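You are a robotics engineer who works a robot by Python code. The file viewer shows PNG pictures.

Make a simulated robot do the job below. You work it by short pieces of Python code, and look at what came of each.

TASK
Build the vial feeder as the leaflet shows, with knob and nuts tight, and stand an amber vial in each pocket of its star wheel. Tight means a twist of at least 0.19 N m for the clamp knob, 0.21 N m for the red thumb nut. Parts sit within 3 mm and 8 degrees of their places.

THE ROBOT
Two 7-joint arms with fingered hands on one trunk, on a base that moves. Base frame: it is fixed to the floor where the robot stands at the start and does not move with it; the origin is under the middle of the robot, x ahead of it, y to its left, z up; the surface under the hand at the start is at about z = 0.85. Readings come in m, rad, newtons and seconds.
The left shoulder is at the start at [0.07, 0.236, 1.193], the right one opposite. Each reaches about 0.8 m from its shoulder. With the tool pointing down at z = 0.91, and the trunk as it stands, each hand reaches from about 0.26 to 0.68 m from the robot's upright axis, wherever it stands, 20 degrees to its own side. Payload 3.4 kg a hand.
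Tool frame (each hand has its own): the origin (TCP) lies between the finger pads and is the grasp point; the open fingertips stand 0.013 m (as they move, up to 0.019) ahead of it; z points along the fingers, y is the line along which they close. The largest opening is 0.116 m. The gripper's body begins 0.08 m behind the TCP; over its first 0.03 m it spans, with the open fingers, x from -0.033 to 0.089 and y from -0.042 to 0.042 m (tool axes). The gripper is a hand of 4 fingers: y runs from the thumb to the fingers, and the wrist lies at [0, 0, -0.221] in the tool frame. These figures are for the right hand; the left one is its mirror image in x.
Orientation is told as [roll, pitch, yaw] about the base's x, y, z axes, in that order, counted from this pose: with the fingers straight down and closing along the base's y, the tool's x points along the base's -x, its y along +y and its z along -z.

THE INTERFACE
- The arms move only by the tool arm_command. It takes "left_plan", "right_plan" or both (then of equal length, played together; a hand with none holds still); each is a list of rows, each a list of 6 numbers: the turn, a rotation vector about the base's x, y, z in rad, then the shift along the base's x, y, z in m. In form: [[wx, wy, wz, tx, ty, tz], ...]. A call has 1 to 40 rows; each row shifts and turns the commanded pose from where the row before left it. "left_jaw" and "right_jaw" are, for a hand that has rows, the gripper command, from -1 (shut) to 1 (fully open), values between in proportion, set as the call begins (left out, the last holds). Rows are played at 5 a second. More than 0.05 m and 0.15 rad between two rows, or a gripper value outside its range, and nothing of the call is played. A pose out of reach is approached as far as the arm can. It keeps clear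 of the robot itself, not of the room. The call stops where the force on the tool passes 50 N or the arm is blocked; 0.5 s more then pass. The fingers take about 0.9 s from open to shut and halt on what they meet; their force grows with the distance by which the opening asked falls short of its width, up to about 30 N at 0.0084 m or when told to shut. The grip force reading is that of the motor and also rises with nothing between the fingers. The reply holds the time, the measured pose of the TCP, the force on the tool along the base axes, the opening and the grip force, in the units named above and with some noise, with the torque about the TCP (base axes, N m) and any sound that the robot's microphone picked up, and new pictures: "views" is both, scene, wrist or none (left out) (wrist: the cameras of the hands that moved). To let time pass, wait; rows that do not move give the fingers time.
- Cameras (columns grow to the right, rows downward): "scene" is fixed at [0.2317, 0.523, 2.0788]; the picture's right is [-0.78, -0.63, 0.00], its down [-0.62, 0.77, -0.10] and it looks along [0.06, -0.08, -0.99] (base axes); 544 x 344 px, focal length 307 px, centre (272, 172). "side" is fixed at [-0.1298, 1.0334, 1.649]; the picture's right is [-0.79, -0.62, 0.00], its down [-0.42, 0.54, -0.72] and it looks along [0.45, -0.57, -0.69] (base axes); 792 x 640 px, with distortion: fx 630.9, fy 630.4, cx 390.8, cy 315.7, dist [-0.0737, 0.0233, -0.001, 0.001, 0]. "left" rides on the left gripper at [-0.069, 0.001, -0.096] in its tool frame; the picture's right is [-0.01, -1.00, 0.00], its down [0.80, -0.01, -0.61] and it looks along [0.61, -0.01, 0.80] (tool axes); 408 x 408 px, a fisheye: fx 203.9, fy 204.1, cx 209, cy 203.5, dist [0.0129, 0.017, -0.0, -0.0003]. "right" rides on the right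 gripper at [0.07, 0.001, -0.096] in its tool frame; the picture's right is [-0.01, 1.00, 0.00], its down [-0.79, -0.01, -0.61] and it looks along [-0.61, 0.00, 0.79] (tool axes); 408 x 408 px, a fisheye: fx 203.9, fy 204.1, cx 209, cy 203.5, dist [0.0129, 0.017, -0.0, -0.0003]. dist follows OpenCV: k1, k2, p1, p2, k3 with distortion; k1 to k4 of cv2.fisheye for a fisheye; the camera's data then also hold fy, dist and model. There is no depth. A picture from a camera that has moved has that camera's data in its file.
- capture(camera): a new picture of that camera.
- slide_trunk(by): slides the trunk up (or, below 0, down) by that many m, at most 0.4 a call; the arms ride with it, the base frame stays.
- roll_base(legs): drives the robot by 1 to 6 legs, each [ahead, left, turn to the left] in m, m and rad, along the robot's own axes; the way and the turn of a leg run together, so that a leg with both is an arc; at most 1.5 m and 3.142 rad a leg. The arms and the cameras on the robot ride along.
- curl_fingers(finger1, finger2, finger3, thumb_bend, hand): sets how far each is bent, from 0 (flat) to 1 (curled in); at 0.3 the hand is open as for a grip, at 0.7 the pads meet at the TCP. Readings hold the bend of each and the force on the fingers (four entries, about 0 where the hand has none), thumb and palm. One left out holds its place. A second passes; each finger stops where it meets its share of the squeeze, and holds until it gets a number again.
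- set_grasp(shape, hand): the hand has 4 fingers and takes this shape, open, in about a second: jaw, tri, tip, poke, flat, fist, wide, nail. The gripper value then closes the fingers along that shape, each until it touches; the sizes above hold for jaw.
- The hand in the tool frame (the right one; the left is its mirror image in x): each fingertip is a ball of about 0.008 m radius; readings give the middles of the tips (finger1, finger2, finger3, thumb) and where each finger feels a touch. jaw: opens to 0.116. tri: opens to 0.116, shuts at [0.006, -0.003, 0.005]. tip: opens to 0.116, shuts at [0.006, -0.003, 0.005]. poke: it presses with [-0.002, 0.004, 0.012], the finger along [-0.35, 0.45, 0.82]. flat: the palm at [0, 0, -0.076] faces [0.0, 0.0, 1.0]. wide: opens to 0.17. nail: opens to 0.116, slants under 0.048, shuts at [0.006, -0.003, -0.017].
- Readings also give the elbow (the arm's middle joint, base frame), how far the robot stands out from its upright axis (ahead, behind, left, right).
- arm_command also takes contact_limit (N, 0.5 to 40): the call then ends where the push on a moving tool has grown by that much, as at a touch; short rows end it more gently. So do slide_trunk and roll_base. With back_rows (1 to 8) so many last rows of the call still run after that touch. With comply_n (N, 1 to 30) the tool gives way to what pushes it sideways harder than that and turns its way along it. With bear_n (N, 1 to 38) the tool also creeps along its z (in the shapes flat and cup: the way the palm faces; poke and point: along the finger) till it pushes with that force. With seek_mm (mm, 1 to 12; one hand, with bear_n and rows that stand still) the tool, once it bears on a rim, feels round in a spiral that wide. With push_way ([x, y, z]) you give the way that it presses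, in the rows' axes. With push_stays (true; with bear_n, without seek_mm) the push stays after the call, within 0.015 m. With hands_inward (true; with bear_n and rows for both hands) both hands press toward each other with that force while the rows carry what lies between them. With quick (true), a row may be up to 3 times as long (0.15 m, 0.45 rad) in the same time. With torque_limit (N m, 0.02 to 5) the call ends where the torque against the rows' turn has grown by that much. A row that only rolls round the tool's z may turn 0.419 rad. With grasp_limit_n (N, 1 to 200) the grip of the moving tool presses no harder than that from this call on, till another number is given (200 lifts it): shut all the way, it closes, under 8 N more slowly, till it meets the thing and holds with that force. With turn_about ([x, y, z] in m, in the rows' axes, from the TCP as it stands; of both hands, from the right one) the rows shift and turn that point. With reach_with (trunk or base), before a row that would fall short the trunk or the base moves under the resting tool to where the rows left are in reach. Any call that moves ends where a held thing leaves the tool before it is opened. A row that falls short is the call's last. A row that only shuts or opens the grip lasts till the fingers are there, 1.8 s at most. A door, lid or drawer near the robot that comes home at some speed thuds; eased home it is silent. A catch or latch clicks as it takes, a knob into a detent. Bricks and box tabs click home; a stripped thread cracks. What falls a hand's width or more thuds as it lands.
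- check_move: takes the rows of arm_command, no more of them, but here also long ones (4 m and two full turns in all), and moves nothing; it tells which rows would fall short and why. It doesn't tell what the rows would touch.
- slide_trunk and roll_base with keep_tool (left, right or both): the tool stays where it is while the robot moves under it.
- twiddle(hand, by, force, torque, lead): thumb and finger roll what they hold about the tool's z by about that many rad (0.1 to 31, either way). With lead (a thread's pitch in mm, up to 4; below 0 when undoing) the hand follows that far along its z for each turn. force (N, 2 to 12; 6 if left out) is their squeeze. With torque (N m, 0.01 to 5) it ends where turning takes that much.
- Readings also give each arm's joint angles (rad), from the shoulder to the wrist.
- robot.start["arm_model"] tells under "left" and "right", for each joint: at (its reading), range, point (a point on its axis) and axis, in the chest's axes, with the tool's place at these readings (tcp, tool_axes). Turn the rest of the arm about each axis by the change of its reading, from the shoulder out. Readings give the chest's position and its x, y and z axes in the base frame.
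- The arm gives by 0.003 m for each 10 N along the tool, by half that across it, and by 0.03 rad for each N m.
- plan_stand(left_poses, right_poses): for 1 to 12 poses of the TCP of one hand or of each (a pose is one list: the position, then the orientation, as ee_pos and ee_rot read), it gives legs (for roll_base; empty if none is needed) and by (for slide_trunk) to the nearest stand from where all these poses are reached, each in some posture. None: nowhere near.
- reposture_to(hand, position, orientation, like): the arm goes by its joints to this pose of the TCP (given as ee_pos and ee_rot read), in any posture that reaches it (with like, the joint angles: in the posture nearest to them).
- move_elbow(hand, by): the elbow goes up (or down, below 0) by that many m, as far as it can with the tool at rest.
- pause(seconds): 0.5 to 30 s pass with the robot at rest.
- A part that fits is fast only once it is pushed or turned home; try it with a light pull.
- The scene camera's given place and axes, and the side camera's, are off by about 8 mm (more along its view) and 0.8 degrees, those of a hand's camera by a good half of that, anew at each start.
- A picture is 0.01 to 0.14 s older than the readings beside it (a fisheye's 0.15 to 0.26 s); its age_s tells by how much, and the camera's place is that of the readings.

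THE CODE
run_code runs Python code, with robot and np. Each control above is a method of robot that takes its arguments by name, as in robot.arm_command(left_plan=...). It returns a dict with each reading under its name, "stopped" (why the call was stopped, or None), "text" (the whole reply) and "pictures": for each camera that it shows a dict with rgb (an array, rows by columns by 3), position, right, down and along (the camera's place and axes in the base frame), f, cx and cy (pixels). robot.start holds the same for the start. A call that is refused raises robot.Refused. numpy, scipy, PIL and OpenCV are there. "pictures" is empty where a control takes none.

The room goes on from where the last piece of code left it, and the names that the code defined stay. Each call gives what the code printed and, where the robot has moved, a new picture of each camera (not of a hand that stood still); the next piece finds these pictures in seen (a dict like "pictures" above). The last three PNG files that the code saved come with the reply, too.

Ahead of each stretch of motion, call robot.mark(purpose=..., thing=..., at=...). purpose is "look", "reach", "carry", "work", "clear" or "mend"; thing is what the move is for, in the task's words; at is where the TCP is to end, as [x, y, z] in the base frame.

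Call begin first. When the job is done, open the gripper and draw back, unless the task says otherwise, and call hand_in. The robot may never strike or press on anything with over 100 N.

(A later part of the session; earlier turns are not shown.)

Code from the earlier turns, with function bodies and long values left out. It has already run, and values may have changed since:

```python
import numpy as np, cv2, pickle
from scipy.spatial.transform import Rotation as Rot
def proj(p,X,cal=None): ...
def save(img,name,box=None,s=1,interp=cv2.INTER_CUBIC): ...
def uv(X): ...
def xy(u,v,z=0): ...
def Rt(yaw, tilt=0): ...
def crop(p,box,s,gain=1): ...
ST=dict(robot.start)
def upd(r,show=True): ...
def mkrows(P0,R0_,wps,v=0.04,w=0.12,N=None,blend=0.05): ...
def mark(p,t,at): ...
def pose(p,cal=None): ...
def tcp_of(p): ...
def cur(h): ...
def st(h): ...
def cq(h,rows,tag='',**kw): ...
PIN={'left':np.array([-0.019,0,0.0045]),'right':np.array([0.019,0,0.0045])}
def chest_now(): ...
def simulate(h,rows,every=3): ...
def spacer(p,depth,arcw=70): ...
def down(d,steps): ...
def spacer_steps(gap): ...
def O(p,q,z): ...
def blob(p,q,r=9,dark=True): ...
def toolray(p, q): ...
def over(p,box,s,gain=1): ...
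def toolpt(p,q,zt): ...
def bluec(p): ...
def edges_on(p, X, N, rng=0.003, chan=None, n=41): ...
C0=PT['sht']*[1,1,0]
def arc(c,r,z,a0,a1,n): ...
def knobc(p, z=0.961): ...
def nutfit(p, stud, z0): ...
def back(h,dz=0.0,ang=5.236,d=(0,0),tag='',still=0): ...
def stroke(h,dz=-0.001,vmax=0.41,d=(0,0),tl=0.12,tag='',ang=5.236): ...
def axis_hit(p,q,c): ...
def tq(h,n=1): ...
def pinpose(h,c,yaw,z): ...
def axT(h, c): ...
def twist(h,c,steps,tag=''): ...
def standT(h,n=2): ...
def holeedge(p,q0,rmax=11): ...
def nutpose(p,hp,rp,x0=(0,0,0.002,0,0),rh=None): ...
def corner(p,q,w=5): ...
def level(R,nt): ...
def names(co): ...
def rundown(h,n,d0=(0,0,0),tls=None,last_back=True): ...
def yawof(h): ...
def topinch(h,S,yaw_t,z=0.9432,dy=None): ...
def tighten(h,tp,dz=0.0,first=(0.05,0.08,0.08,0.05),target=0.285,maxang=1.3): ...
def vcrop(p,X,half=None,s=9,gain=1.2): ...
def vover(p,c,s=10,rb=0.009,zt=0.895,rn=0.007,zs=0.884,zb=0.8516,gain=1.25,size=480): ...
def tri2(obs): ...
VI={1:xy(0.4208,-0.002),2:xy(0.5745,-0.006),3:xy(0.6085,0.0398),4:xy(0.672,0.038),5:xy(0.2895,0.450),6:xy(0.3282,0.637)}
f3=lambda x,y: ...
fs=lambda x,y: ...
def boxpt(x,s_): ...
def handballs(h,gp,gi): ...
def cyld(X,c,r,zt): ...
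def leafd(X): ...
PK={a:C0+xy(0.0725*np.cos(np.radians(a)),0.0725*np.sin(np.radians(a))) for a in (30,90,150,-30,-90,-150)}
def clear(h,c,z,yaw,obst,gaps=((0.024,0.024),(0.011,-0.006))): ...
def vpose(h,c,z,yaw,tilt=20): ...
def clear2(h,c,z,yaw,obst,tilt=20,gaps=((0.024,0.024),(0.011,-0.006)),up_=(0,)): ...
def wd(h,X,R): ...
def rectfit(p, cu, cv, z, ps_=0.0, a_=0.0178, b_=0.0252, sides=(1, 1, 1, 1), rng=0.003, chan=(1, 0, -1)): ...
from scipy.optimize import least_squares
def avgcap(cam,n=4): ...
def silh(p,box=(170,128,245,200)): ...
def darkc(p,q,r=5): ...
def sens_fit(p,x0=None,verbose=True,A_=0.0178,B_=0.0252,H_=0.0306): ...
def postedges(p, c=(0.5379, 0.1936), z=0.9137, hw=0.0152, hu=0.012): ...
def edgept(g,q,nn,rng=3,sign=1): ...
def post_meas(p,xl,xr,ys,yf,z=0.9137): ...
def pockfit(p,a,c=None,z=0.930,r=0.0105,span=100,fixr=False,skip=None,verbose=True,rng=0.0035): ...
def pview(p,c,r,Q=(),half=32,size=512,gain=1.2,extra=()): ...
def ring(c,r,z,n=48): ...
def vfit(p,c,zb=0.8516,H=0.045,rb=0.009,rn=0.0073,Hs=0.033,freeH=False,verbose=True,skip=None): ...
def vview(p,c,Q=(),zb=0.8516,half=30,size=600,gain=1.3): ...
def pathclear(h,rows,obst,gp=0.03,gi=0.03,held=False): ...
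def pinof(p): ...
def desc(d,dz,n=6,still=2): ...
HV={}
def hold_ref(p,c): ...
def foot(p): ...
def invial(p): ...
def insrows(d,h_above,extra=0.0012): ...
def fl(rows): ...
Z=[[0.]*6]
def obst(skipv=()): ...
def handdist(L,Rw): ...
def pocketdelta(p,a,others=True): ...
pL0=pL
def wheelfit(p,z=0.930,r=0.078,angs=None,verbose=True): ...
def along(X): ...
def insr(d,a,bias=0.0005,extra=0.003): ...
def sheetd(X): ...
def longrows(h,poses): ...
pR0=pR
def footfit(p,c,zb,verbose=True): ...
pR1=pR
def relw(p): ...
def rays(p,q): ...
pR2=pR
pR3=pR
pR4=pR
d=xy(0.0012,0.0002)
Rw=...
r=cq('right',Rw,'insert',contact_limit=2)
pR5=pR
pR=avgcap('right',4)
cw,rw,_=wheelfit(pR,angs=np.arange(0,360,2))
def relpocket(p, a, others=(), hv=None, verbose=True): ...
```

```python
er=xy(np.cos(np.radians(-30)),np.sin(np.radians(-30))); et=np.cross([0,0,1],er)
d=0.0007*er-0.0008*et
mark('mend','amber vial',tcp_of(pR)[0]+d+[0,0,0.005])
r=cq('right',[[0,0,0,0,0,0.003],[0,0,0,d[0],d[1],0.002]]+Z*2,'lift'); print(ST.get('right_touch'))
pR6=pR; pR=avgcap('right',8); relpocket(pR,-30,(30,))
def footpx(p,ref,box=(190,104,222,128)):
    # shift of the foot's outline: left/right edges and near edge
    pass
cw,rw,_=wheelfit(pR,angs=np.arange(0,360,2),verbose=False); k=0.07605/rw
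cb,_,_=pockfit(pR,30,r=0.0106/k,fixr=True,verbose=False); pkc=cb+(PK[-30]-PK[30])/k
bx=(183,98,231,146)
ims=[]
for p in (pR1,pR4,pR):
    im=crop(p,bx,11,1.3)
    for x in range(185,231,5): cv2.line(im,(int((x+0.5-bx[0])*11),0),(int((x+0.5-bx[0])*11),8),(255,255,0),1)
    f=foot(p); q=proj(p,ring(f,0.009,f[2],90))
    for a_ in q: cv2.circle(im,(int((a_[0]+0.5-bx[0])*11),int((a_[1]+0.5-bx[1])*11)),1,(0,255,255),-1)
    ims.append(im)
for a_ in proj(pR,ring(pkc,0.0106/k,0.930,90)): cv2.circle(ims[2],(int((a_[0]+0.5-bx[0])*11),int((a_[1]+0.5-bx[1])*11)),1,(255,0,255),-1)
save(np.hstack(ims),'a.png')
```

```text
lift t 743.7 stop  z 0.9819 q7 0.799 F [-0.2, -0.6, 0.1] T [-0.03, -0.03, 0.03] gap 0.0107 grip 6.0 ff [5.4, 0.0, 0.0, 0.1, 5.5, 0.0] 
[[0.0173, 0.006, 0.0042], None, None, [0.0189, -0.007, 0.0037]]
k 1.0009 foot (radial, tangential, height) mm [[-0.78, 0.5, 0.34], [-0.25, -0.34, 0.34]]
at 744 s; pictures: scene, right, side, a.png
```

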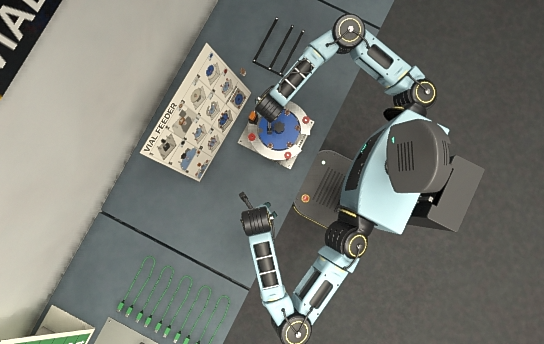

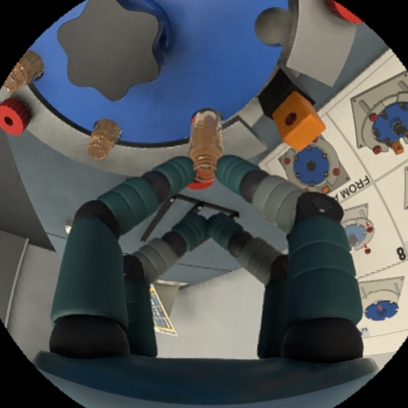

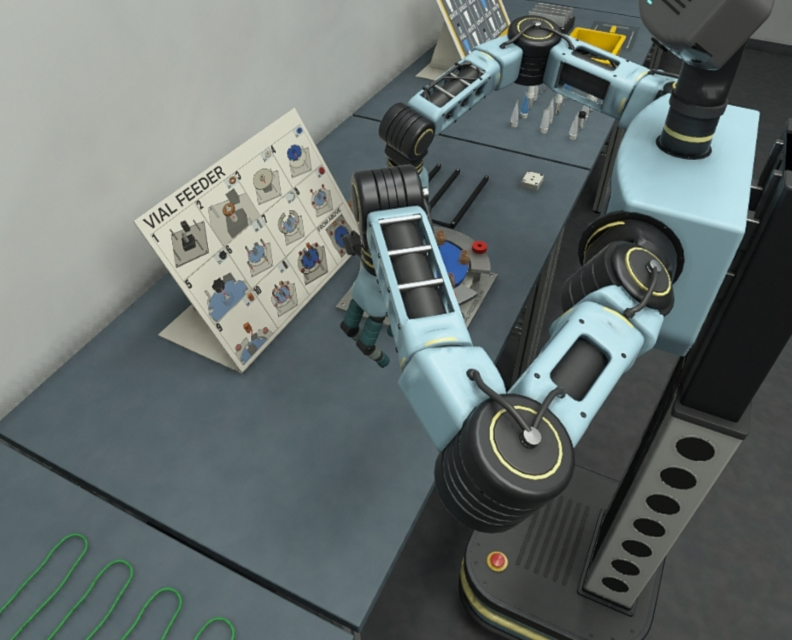

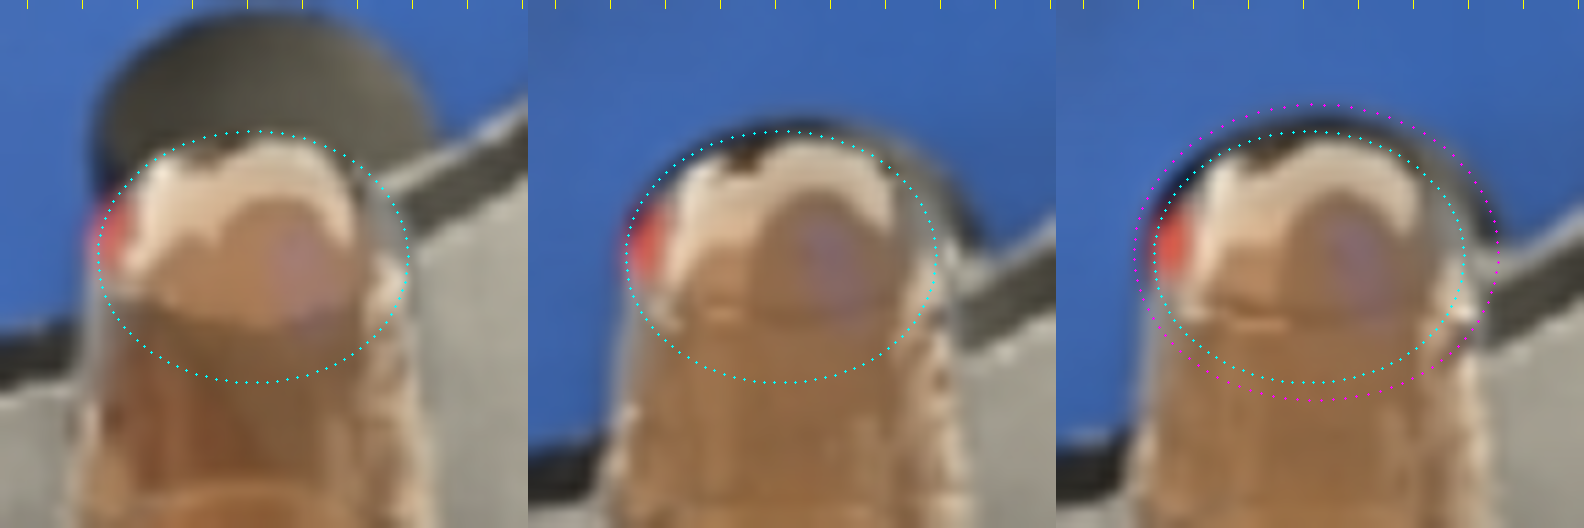

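```python
d=0.0005*er+0.0001*et
Rw=[[0,0,0,d[0],d[1],-0.0008]]+[[0,0,0,0,0,-s] for s in [0.0012]*9+[0.002,0.003,0.003,0.002,0.0015]+[0.001]*6]+Z*2
print(np.sum(Rw,0))
mark('carry','amber vial',tcp_of(pR)[0]+d+[0,0,-0.027])
r=cq('right',Rw,'insert',contact_limit=2); print(r.get('right_mean force'),ST.get('right_touch'))
pR7=pR; pR=avgcap('right',4); relpocket(pR,-30,(30,))
save(np.hstack([crop(pR7,(170,90,250,195),7,1.3),crop(pR,(170,90,250,195),7,1.3)]),'a.png')
```

```text
[ 0.      0.      0.      0.0005 -0.0001 -0.0291]
insert t 748.3 stop stopped in row 20 (right hand): the force on the tool changed by as mu z 0.956 q7 0.815 F [1.2, -0.4, 0.7] T [0.01, 0.03, -0.02] gap 0.0107 grip 6.0 ff [5.5, 0.1, 0.1, 0.0, 5.7, 0.1] 
   {'stopped in row 20 (right hand)': "the force on the tool changed by as much as was asked; the commanded pose now lies on the row's line, as far along as the tool got"}
None [[0.0179, 0.0063, 0.0043], None, None, [0.0185, -0.007, 0.0042]]
k 1.0069 foot (radial, tangential, height) mm [[0.58, -0.05, -24.71], [-0.06, 0.1, -24.71]]
at 748 s; pictures: scene, right, side, a.png
```

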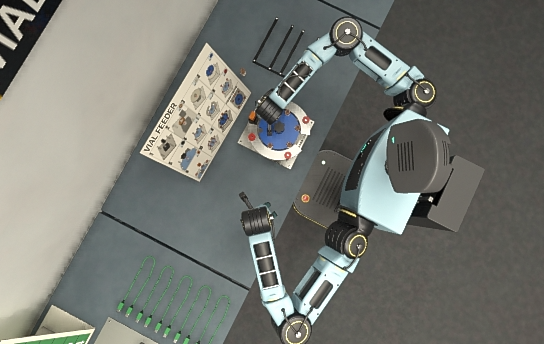

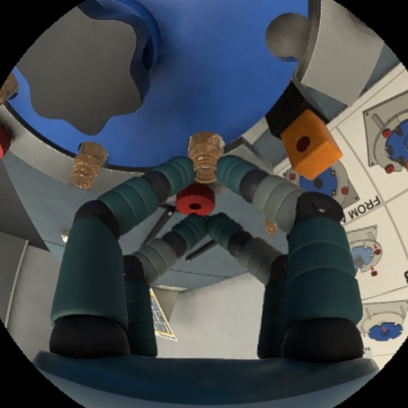

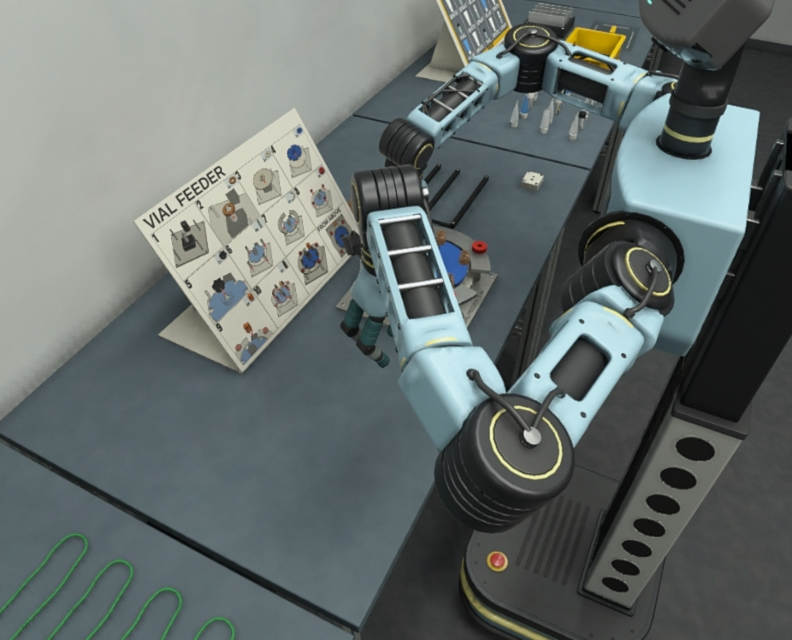

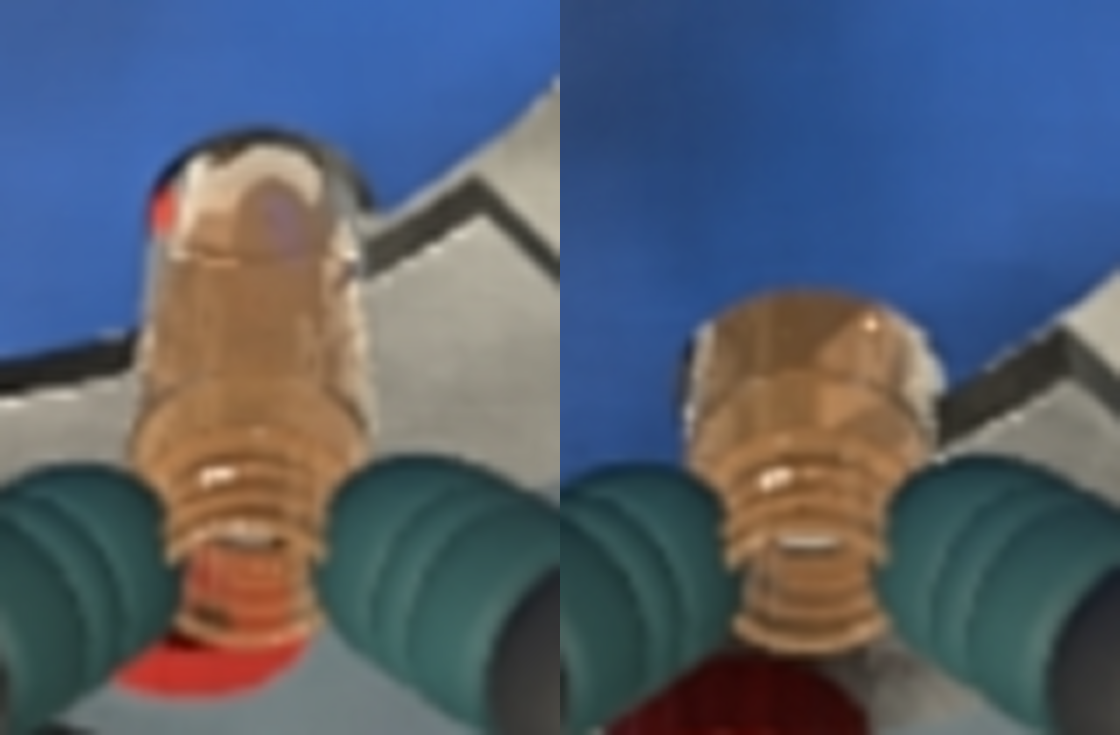

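```python
PLACED=[90,-150,150,-90,-30]; LEFTV=[4]; VI[4]=xy(0.671,0.0402)
def pathclear2(h,rows,ob,gp,gi,held=False):
    P,R=cur(h); B,rs=handballs(h,gp,gi); o1=[];o2=[]
    for rw in rows:
        for half in (0.5,0.5):
            P=P+np.array(rw[3:])*half; R=Rot.from_rotvec(np.array(rw[:3])*half).as_matrix()@R; W_=P+B@R.T; r2=rs
            if held:
                pn=P+R@PIN[h]; W_=np.vstack([W_,pn+[0,0,-0.032],pn+[0,0,-0.015]]); r2=np.r_[rs,0.011,0.009]
            o1.append(min((cyld(W_,*o)-r2).min() for o in ob)); o2.append((sheetd(W_)-r2).min())
    f=lambda o:(np.array(o).reshape(-1,2).min(1)*1e3).round().astype(int)
    return f(o1),f(o2)
Pr,Rr=cur('right')
for y,tl in ((80,30),(85,25),(85,30),(90,25)):
    WR=[(Pr+[0,0,0.05],Rr,0.015),vpose('right',xy(0.58,0.03),1.01,20,22),vpose('right',VI[4]+xy(-0.008,-0.022),0.965,y-4,tl),vpose('right',VI[4]+xy(0,-0.002),0.927,y,tl)]
    Rw=Z*3+fl(mkrows(Pr,Rr,WR,0.035,0.125,None,0.04))+Z*2
    full=Rw+[[0,0,0,0,0,-0.018]]*2
    print(y,tl,len(Rw),robot.check_move(right_plan=full)['text'].split('\n')[0])
    a_,b_=pathclear2('right',full,obst(),0.025,0.025); print(a_,b_,sep='\n')
    simulate('right',np.array(full),100)
    print('   place',{yy:round(1e3*clear2('right',PK[30],0.9445,yy,obst(),tl)) for yy in range(15,76,15)})
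```

```text
80 30 30 every row is in reach
[  2   2   2   2  12  31  42  46  49  51  55  57  61  66  73  81  88  95  99 101  93  86  78  71  64  51  31  25  25  25   9   3]
[109 109 109 111 120 128 126 120 114 109 104  99  95  91  87  83  77  73  68  64  59  54  49  44  39  30  15  11  11  11  11  12]
0 tcp [0.497 0.149 0.956] wr [0.46  0.214 1.164] elb [ 0.35 -0.07  1.22] q [ 1.7   0.28 -1.81  1.62  1.45 -1.61  0.8 ] 0.0
31 tcp [0.673 0.053 0.905] wr [ 0.654 -0.056  1.097] elb [ 0.35 -0.05  1.14] q [ 1.36  0.23 -1.3   0.33  1.81 -1.34 -2.98] 0.0
   place {15: 8, 30: 13, 45: 14, 60: 14, 75: 5}
85 25 31 right hand would fall short: row 33 (row 33: joint 7 at its end (1 is at the shoulder); short by 0.019 m and 0.0 rad; the last pose is in reach with the trunk moved by -0.05 m; with reach_with the robot looks for a place from which the rows are in reach)
[  2   2   2   2  12  31  42  45  49  51  55  57  61  66  72  79  87  94  97 100  97  90  83  76  69  63  50  31  25  25  25   9   3]
[109 109 109 111 120 128 126 120 114 109 104 100  95  91  88  84  79  73  70  65  61  57  50  45  40  35  29  15  11  11  11  11  11]
0 tcp [0.497 0.149 0.956] wr [0.46  0.214 1.164] elb [ 0.35 -0.07  1.22] q [ 1.7   0.28 -1.81  1.62  1.45 -1.61  0.8 ] 0.0
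32 tcp [0.672 0.054 0.904] wr [ 0.655 -0.037  1.105] elb [ 0.35 -0.05  1.14] q [ 1.34  0.2  -1.15  0.37  1.57 -1.4  -2.98] 0.006
   place {15: 8, 30: 11, 45: 11, 60: 11, 75: 8}
85 30 31 right hand would fall short: row 32 (row 32: joint 7 at its end (1 is at the shoulder); short by 0.018 m and 0.0 rad; the last pose is in reach with the trunk moved by -0.05 m; with reach_with the robot looks for a place from which the rows are in reach)
[  2   2   2   2  12  31  42  46  49  51  55  57  61  66  72  79  87  94  98 100  97  90  83  76  69  63  50  31  25  25  25   9   3]
[109 109 109 111 120 128 126 120 114 109 104 100  95  91  88  83  78  74  70  66  62  58  52  46  41  36  30  18  13  13  13  13  13]
0 tcp [0.497 0.149 0.956] wr [0.46  0.214 1.164] elb [ 0.35 -0.07  1.22] q [ 1.7   0.28 -1.81  1.62  1.45 -1.61  0.8 ] 0.0
32 tcp [0.672 0.053 0.905] wr [ 0.65  -0.054  1.099] elb [ 0.35 -0.07  1.13] q [ 1.29  0.27 -1.05  0.45  1.57 -1.4  -2.98] 0.008
   place {15: 8, 30: 13, 45: 14, 60: 14, 75: 5}
90 25 32 right hand would fall short: row 29, 30, 34 (row 29: joint 7 at its end (1 is at the shoulder); short by 0.01 m and 0.017 rad; no clear posture reaches the last pose from here; it does with the base 0.1 m ahead and 0.0 to the left; it does with the tool turned by [0.052, -0.227, -0.105] rad about the base axes; with reach_with the robot looks for a place from which the rows are in reach)
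[  2   2   2   2  11  31  41  45  49  50  54  57  60  65  71  78  85  93  97  99 100  94  87  80  74  68  62  49  31  25  25  25   9   3]
[109 109 109 111 120 128 126 120 115 110 105 100  96  92  88  84  79  74  71  68  64  59  53  47  42  37  33  27  18  13  13  13  13  13]
0 tcp [0.497 0.149 0.956] wr [0.46  0.214 1.164] elb [ 0.35 -0.07  1.22] q [ 1.7   0.28 -1.81  1.62  1.45 -1.61  0.8 ] 0.0
33 tcp [0.67  0.054 0.904] wr [ 0.651 -0.035  1.108] elb [ 0.35 -0.06  1.14] q [ 1.32  0.27 -1.16  0.5   1.57 -1.42 -2.98] 0.013
   place {15: 8, 30: 11, 45: 11, 60: 11, 75: 8}
at 748 s; pictures: scene, side
```

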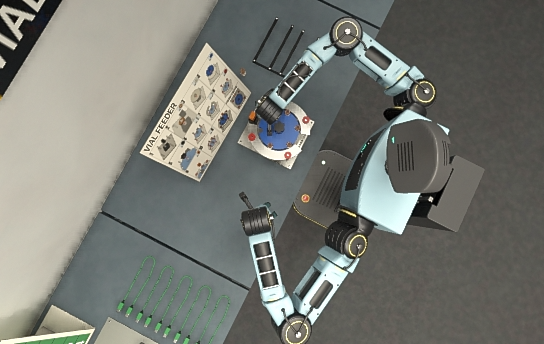

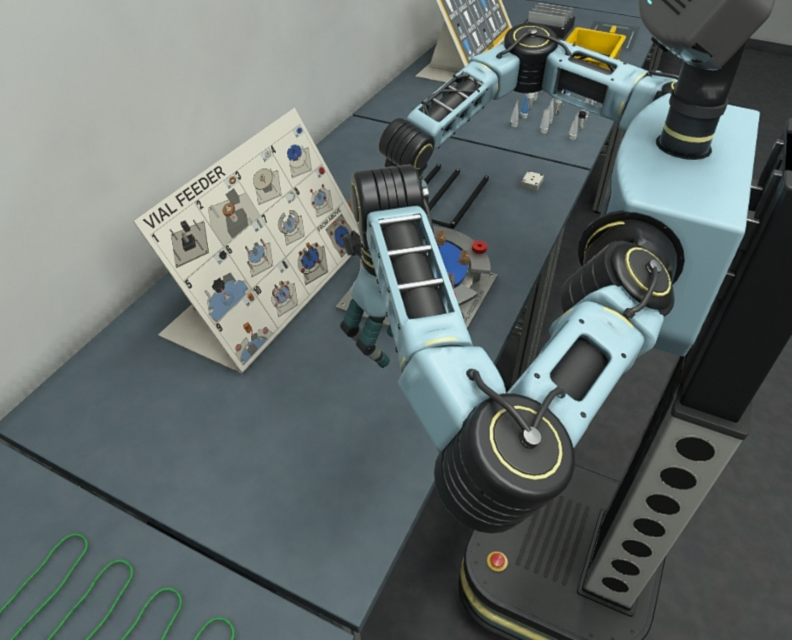

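```python
y,tl=68,32
WR=[(Pr+[0,0,0.05],Rr,0.015),vpose('right',xy(0.58,0.03),1.01,15,22),vpose('right',VI[4]+xy(-0.012,-0.026),0.963,y-4,tl),vpose('right',VI[4]+xy(-0.003,-0.008),0.925,y,tl)]
Rw=Z*3+fl(mkrows(Pr,Rr,WR,0.035,0.125,None,0.04))+Z*2
dd=xy(0.003,0.008,-0.033)/3; full=Rw+[[0,0,0]+list(map(float,dd))]*3
print(len(Rw),robot.check_move(right_plan=full)['text'].split('\n')[0])
a_,b_=pathclear2('right',full,obst(),0.024,0.024); print(a_,b_,sep='\n'); simulate('right',np.array(full),100)
print('   place',{yy:round(1e3*clear2('right',PK[30],0.9445,yy,obst(),tl)) for yy in range(15,76,10)})
assert b_.min()>=7 and a_[5:len(Rw)].min()>12
mark('reach','amber vial',WR[-1][0])
r=robot.arm_command(right_plan=Rw,right_jaw=-0.59); upd(r); print(r.get('heard'))
st('right')
pR=avgcap('right',4)
c4,Q=vfit(pR,VI[4]); c4b,_=vfit(pR,c4,freeH=True); print('R pinch',uv(pinof(pR)),'delta',uv((c4+c4b)/2-pinof(pR))[:2])
save(vview(pR,c4,Q),'a.png')
```

```text
29 every row is in reach
[  2   2   2   2  11  31  42  46  49  51  55  58  63  69  76  84  92  97 100  98  89  81  73  64  50  30  23  23  23  13   5   2]
[109 109 109 112 120 128 126 119 113 108 102  97  93  88  84  80  74  70  65  60  54  49  44  40  31  19  16  16  16  13  12  10]
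0 tcp [0.497 0.149 0.956] wr [0.46  0.214 1.164] elb [ 0.35 -0.07  1.22] q [ 1.7   0.28 -1.81  1.62  1.45 -1.61  0.8 ] 0.0
31 tcp [0.676 0.054 0.906] wr [ 0.632 -0.055  1.094] elb [ 0.34 -0.11  1.14] q [ 1.36  0.46 -1.49  0.76  1.93 -1.1  -2.62] 0.0
   place {15: 8, 25: 11, 35: 14, 45: 14, 55: 16, 65: 10, 75: 4}
t 754.8 stopped: None
None
right uvz [0.6737 0.045  0.9404] rpy [  0.  -32.1  67.9] (ee-cam [-0.0014 -0.0009 -0.0005] ) F [0.3, -0.2, 0.5] T [0.03, 0.01, 0.02] gap 0.0246 grip 0.1 ff [0.2, 0.0, 0.0, 0.1, 0.0, 0.0] 
   q [1.415, 0.543, -1.492, 0.866, 1.936, -1.141, -2.562] elb [ 0.33 -0.13  1.16]
vial [0.6714 0.0352] dr 0.0005 H 0.045 n 113 rms 0.96
vial [0.6719 0.0363] dr 0.0008 H 0.0432 n 112 rms 1.02
R pinch [0.6689 0.0312 0.9259] delta [0.0028 0.0045]
at 755 s; pictures: scene, right, side, a.png
```

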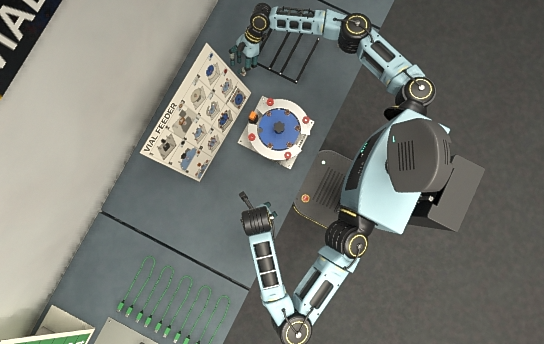

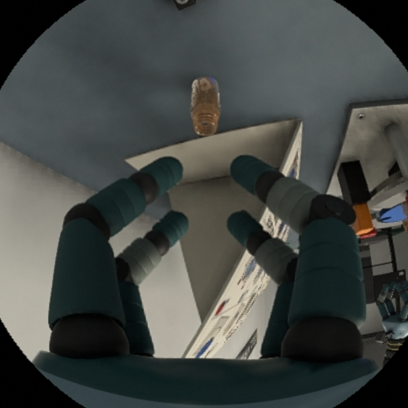

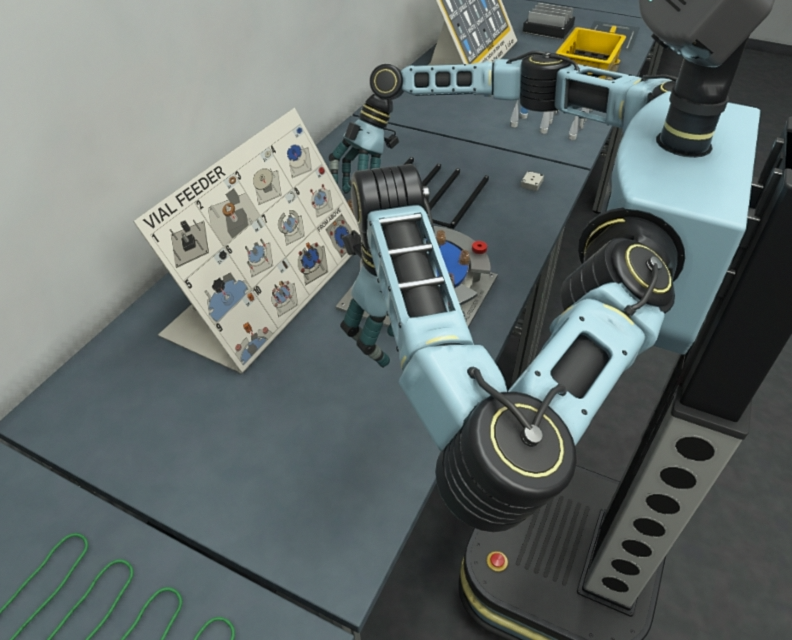

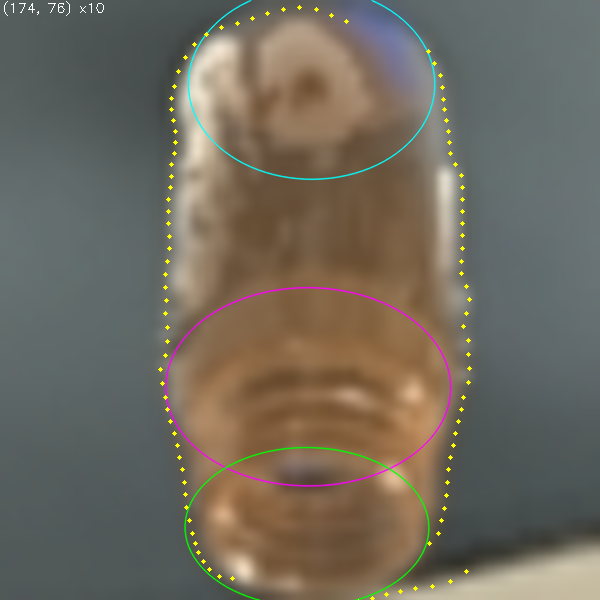

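```python
dr=xy(0.0026,0.0044); n=7
prof=np.sin(np.pi*(np.arange(n)+0.7)/(n+0.6)); prof/=prof.sum(); dz=pinof(pR)[2]-0.892
Rw=[[0,0,0,float(dr[0]*s),float(dr[1]*s),float(-dz*s)] for s in prof]+Z*2
mark('reach','amber vial',tcp_of(pR)[0]+np.sum(Rw,0)[3:])
r=cq('right',Rw,'down',contact_limit=3)
st('right')
pR=avgcap('right',5)
c4,Q=vfit(pR,c4); c4b,_=vfit(pR,c4,freeH=True); print('R pinch',uv(pinof(pR)),'delta',uv((c4+c4b)/2-pinof(pR))[:2])
save(np.hstack([vview(pR,c4,Q,half=50),crop(pR,(157,95,257,195),6,1.3)]),'a.png')
```

```text
down t 757.0 stop  z 0.906 q7 -2.634 F [-0.1, -0.2, 0.3] T [-0.02, -0.01, 0.04] gap 0.0246 grip 0.0 ff [0.1, 0.0, 0.0, 0.0, 0.0, 0.1] 
right uvz [0.676  0.0495 0.9052] rpy [  0.2 -32.1  68.4] (ee-cam [ 0.0012 -0.001   0.0008] ) F [-0.1, -0.2, 0.3] T [-0.02, -0.01, 0.04] gap 0.0246 grip 0.0 ff [0.1, 0.0, 0.0, 0.0, 0.0, 0.1] 
   q [1.353, 0.48, -1.473, 0.764, 1.93, -1.115, -2.634] elb [ 0.34 -0.12  1.14]
vial [0.6681 0.0306] dr 0.0 H 0.045 n 140 rms 0.8
vial [0.6698 0.0347] dr 0.0006 H 0.0422 n 143 rms 0.81
R pinch [0.6712 0.0357 0.8908] delta [-0.0023 -0.0031]
at 757 s; pictures: scene, right, side, a.png
```

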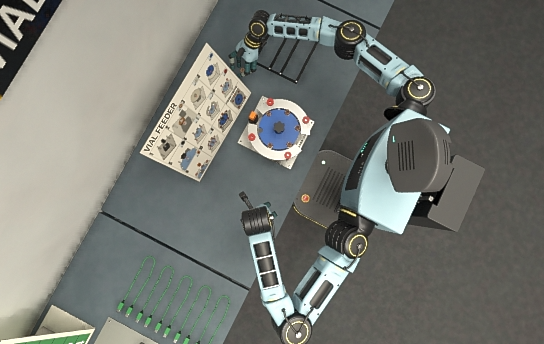

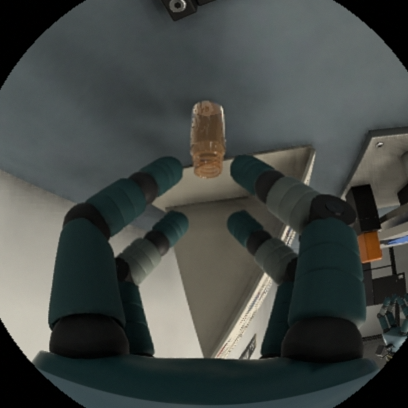

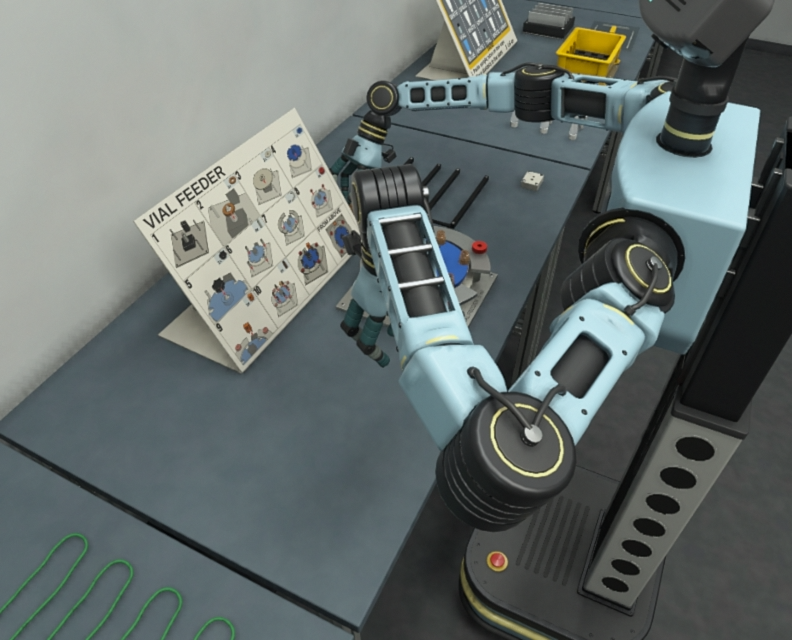

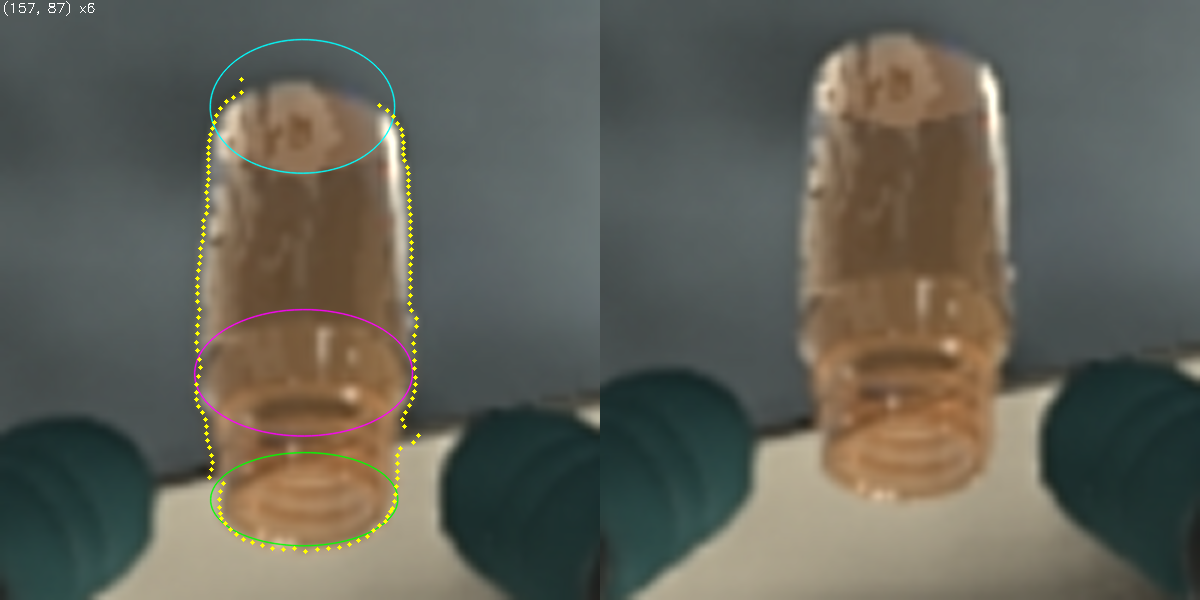

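```python
def edges_model(p,c,zb,H,rho=0.0025,rl=0.007):
    pts=[ring(c,0.009-rho*(1-np.cos(t)),zb+rho*(1-np.sin(t)),72) for t in np.linspace(0,np.pi/2,7)]
    return proj(p,np.vstack(pts))[:,1].min(),proj(p,ring(c,rl,zb+H,72))[:,1].max()
def solve2(p,yf,yl,H,freez=True,zb=0.8516):
    P,R=tcp_of(p); dc=R[:,0]*[1,1,0]; dc/=np.linalg.norm(dc); pin=pinof(p)
    def res(x):
        a,b=edges_model(p,pin+dc*x[0],zb+x[1],H); return [a-yf,b-yl,x[1]*(300 if freez else 1e5)]
    o=least_squares(res,[0,0],x_scale=1e-3,diff_step=None,jac='3-point'); return o.x,o.fun
for H in (0.0435,0.0445):
    print('H',H)
    x,e=solve2(pR0,110.2,181.3,H); print(' v3 gripped: toward cam, dz',(x*1e3).round(2),e.round(2),'cam z',tcp_of(pR0)[0][2].round(4))
    x,e=solve2(pR,100.2,177.7,H); print(' v4 now    : toward cam, dz',(x*1e3).round(2),e.round(2),'cam z',tcp_of(pR)[0][2].round(4))
    x,e=solve2(pL0,99+109/6-0.5,99+498/6-0.5,H); print(' v5 left   :',(x*1e3).round(2),e.round(2))
```

```text
H 0.0435
 v3 gripped: toward cam, dz [1.24 3.17] [ 0.33 -0.37  0.95] cam z 0.9047
 v4 now    : toward cam, dz [ 1.79 -0.64] [-0.04  0.06 -0.19] cam z 0.9052
 v5 left   : [-0.83  2.78] [ 0.35 -0.39  0.83]
H 0.0445
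 v3 gripped: toward cam, dz [0.4  1.61] [ 0.17 -0.19  0.48] cam z 0.9047
 v4 now    : toward cam, dz [ 0.53 -2.21] [-0.15  0.22 -0.66] cam z 0.9052
 v5 left   : [-0.    1.26] [ 0.16 -0.18  0.38]
at 757 s; pictures: none, as the robot has not moved
```

```python
P,R=tcp_of(pR); d=R[:,1]*0.0006
pR8=pR
r=cq('right',[[0,0,0,d[0],d[1],-0.0005]]+Z*6,'pinch',jaw=-0.88,grasp_limit_n=6); print(ST.get('right_touch'),r.get('right_mean force'))
st('right')
pR=avgcap('right',6); pR0v3=pR0; pR0=pR
save(np.hstack([crop(pR8,(170,90,250,190),7,1.3),crop(pR,(170,90,250,190),7,1.3)]),'a.png')
```

```text
pinch t 759.2 stop  z 0.9047 q7 -2.63 F [1.1, -0.2, -1.0] T [0.0, -0.02, -0.01] gap 0.0109 grip 6.1 ff [4.9, 0.1, 0.0, 0.0, 4.8, 0.0] 
[[0.0187, 0.0057, 0.0025], None, None, [0.0179, -0.0065, 0.004]] [0.12, -0.05, -0.27]
right uvz [0.6765 0.05   0.9054] rpy [  0.2 -32.   68.3] (ee-cam [-0.0015  0.0002 -0.0007] ) F [1.1, -0.2, -1.0] T [0.0, -0.02, -0.01] gap 0.0109 grip 6.1 ff [4.9, 0.1, 0.0, 0.0, 4.8, 0.0] 
   q [1.351, 0.483, -1.475, 0.771, 1.929, -1.112, -2.63] elb [ 0.33 -0.12  1.14]
at 759 s; pictures: scene, right, side, a.png
```

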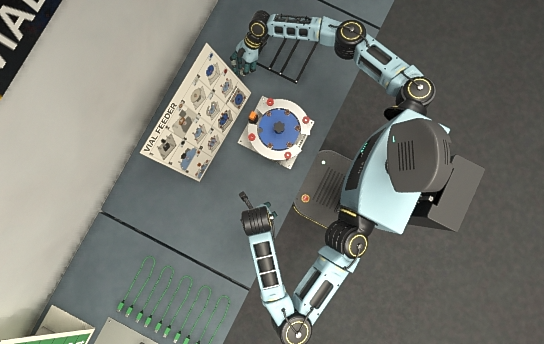

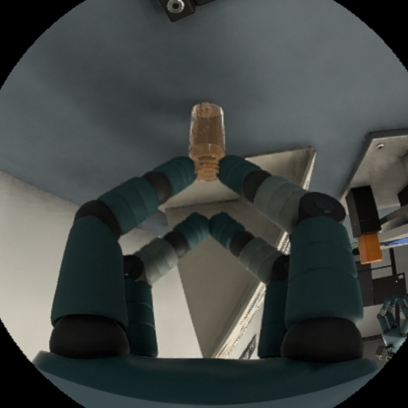

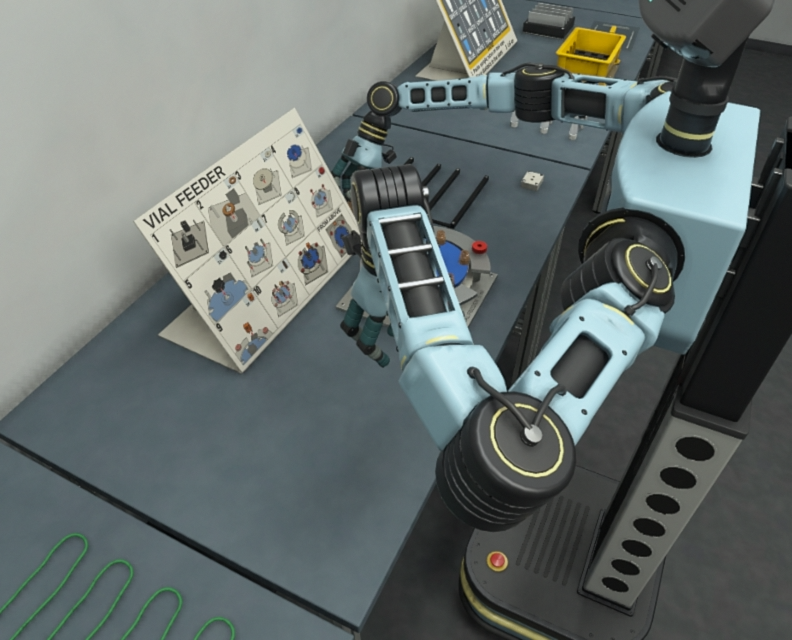

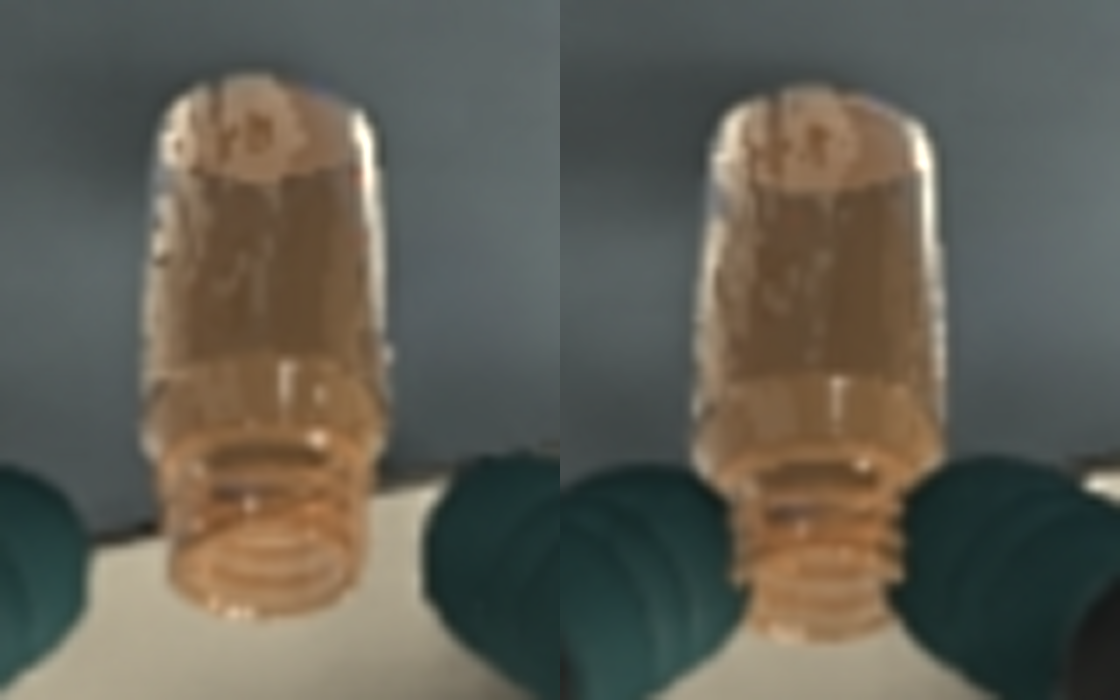

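```python
def hv_from(p,xf,yf,zb):
    P,R=tcp_of(p); pin=pinof(p)
    def res(x):
        c=pin+[x[0],x[1],0]; return [edges_model(p,c,zb,0.0443)[0]-yf,proj(p,c*[1,1,0]+[0,0,zb+0.004])[0][0]-xf]
    o=least_squares(res,[0,0],x_scale=1e-3,jac='3-point'); return R.T@((pin+[o.x[0],o.x[1],0])*[1,1,0]+[0,0,zb]-P)
print('v3 check',hv_from(pR0v3,205.2,110.2,0.8516+0.0021).round(4),HV['right'])
hv4=hv_from(pR0,206.7,101.5,0.8516-0.0004); print('v4',hv4.round(4)); HV['right']=hv4
LEFTV=[]
Pr,Rr=cur('right')
def footpose(c,z,yaw,tl):
    R=Rt(yaw,-tl); return c*[1,1,0]+[0,0,z]-R@HV['right'],R
WR=[(Pr+xy(-0.006,-0.012,0.05),Rr,0.02),footpose(xy(0.60,0.05),0.965,62,32),footpose(xy(0.53,0.17),0.972,53,32),footpose(xy(0.4895,0.229),0.965,50,32)+(0.012,),footpose(xy(0.4885,0.2325),0.937,50,32)]
Rw=fl(mkrows(Pr,Rr,WR,0.028,0.12,None,0.035))+Z*2
print(len(Rw),robot.check_move(right_plan=Rw)['text'].split('\n')[0])
a_,b_=pathclear2('right',Rw,obst(),0.011,-0.004,held=True); print(a_,b_,sep='\n')
print(np.round(np.array(Rw)[:,3:]*1e3).astype(int).tolist())
simulate('right',np.array(Rw),5)
```

```text
v3 check [ 0.0345 -0.0013  0.0416] [ 0.034  -0.0012  0.0418]
v4 [ 0.0418 -0.0003  0.0379]
18 every row is in reach
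[121 122 122 113 105 101  82  62  47  40  28  23  24  31  21  19  19  19]
[ 21  24  25  26  32  45  60  68  80  92 104 117 129 140 137 134 134 134]
[[0, -2, 7], [-1, -5, 20], [-7, -4, 26], [-17, 2, 19], [-19, 3, 18], [-20, 7, 16], [-20, 14, 9], [-18, 19, 2], [-17, 20, 1], [-17, 20, 1], [-18, 19, 1], [-18, 19, -1], [-19, 19, -2], [-19, 18, -5], [-4, 5, -19], [0, 1, -7], [0, 0, 0], [0, 0, 0]]
0 tcp [0.676 0.048 0.912] wr [ 0.633 -0.061  1.1  ] elb [ 0.34 -0.12  1.14] q [ 1.36  0.47 -1.48  0.76  1.93 -1.12 -2.63] 0.0
5 tcp [0.614 0.064 1.01 ] wr [ 0.56  -0.04   1.198] elb [ 0.3  -0.19  1.18] q [ 1.51  0.79 -1.47  1.42  1.79 -1.13 -2.1 ] 0.0
10 tcp [0.544 0.172 1.025] wr [0.475 0.078 1.213] elb [ 0.31 -0.18  1.2 ] q [ 1.59  0.72 -1.53  1.81  1.5  -1.06 -1.4 ] 0.0
15 tcp [0.498 0.244 0.991] wr [0.423 0.155 1.179] elb [ 0.33 -0.14  1.2 ] q [ 1.58  0.54 -1.63  1.92  1.27 -1.03 -0.99] 0.0
17 tcp [0.498 0.244 0.991] wr [0.423 0.155 1.179] elb [ 0.33 -0.14  1.2 ] q [ 1.58  0.54 -1.63  1.92  1.27 -1.03 -0.99] 0.0
at 759 s; pictures: scene, side
```

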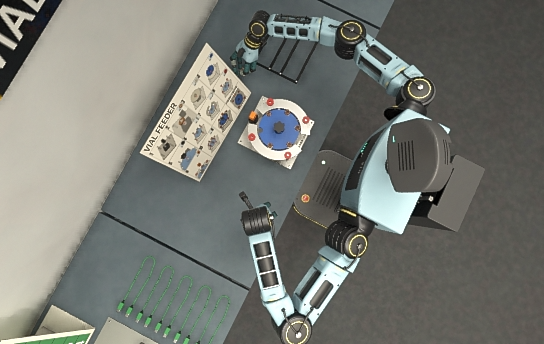

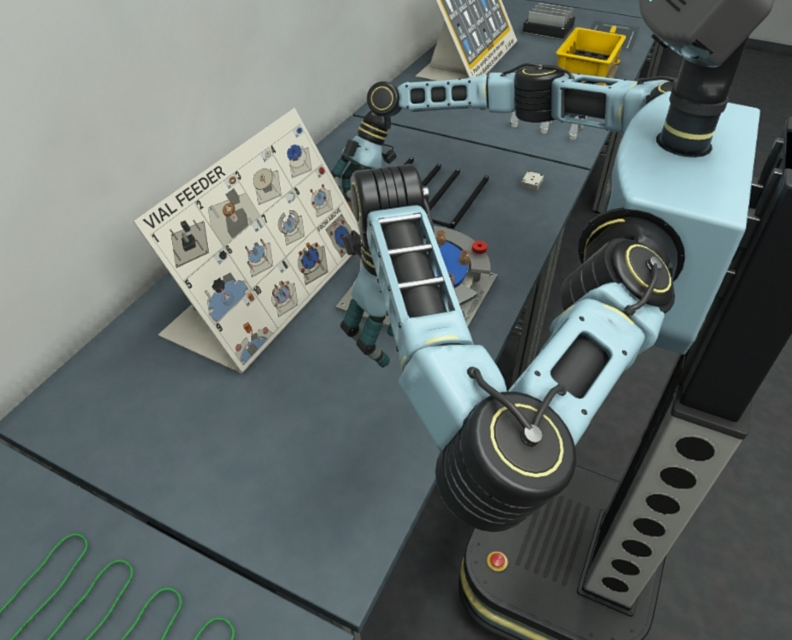

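```python
Rw=Rw[:-4]+[[Rw[-4][0],Rw[-4][1],Rw[-4][2],Rw[-4][3],Rw[-4][4],Rw[-4][5]+0.005],[Rw[-3][0],Rw[-3][1],Rw[-3][2],Rw[-3][3],Rw[-3][4],Rw[-3][5]-0.002],[0,0,0,0,0,-0.003]]+Z*2
mark('carry','amber vial',WR[-1][0])
r=robot.arm_command(right_plan=Rw); upd(r); print(r.get('heard'))
st('right'); print(ST.get('right_touch'))
pR=avgcap('right',6)
dR,im=pocketdelta(pR,30); wheelfit(pR,angs=np.arange(0,360,2)); relpocket(pR,30,(30,))
save(im,'a.png')
save(np.hstack([crop(pR0,(170,75,250,190),7,1.3),crop(pR,(170,75,250,190),7,1.3)]),'b.png')
```

```text
t 763.1 stopped: None
None
right uvz [0.4972 0.2448 0.9914] rpy [  0.2 -32.1  49.9] (ee-cam [-0.0006 -0.0001  0.0002] ) F [0.2, 0.6, -0.9] T [0.02, -0.02, 0.01] gap 0.0108 grip 5.8 ff [4.8, 0.1, 0.0, 0.1, 4.9, 0.1] 
   q [1.684, 0.559, -1.723, 1.944, 1.318, -0.967, -0.962] elb [ 0.33 -0.13  1.22]
[[0.0188, 0.0059, 0.0044], None, None, [0.0179, -0.007, 0.0043]]
pocket 30 [0.488  0.2296 0.93  ] r 0.0106 n 27 rms 0.00014 rel C0 r 0.0685
foot [0.4874 0.233  0.9372] delta [ 0.0006 -0.0034 -0.0072]
wheel [0.4276 0.1948 0.93  ] r 0.0753 n 39 rms 0.14
k 1.0098 foot (radial, tangential, height) mm [[0.79, 2.93, 8.15], [0.53, 2.99, 8.15]]
at 763 s; pictures: scene, right, side, a.png, b.png
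```

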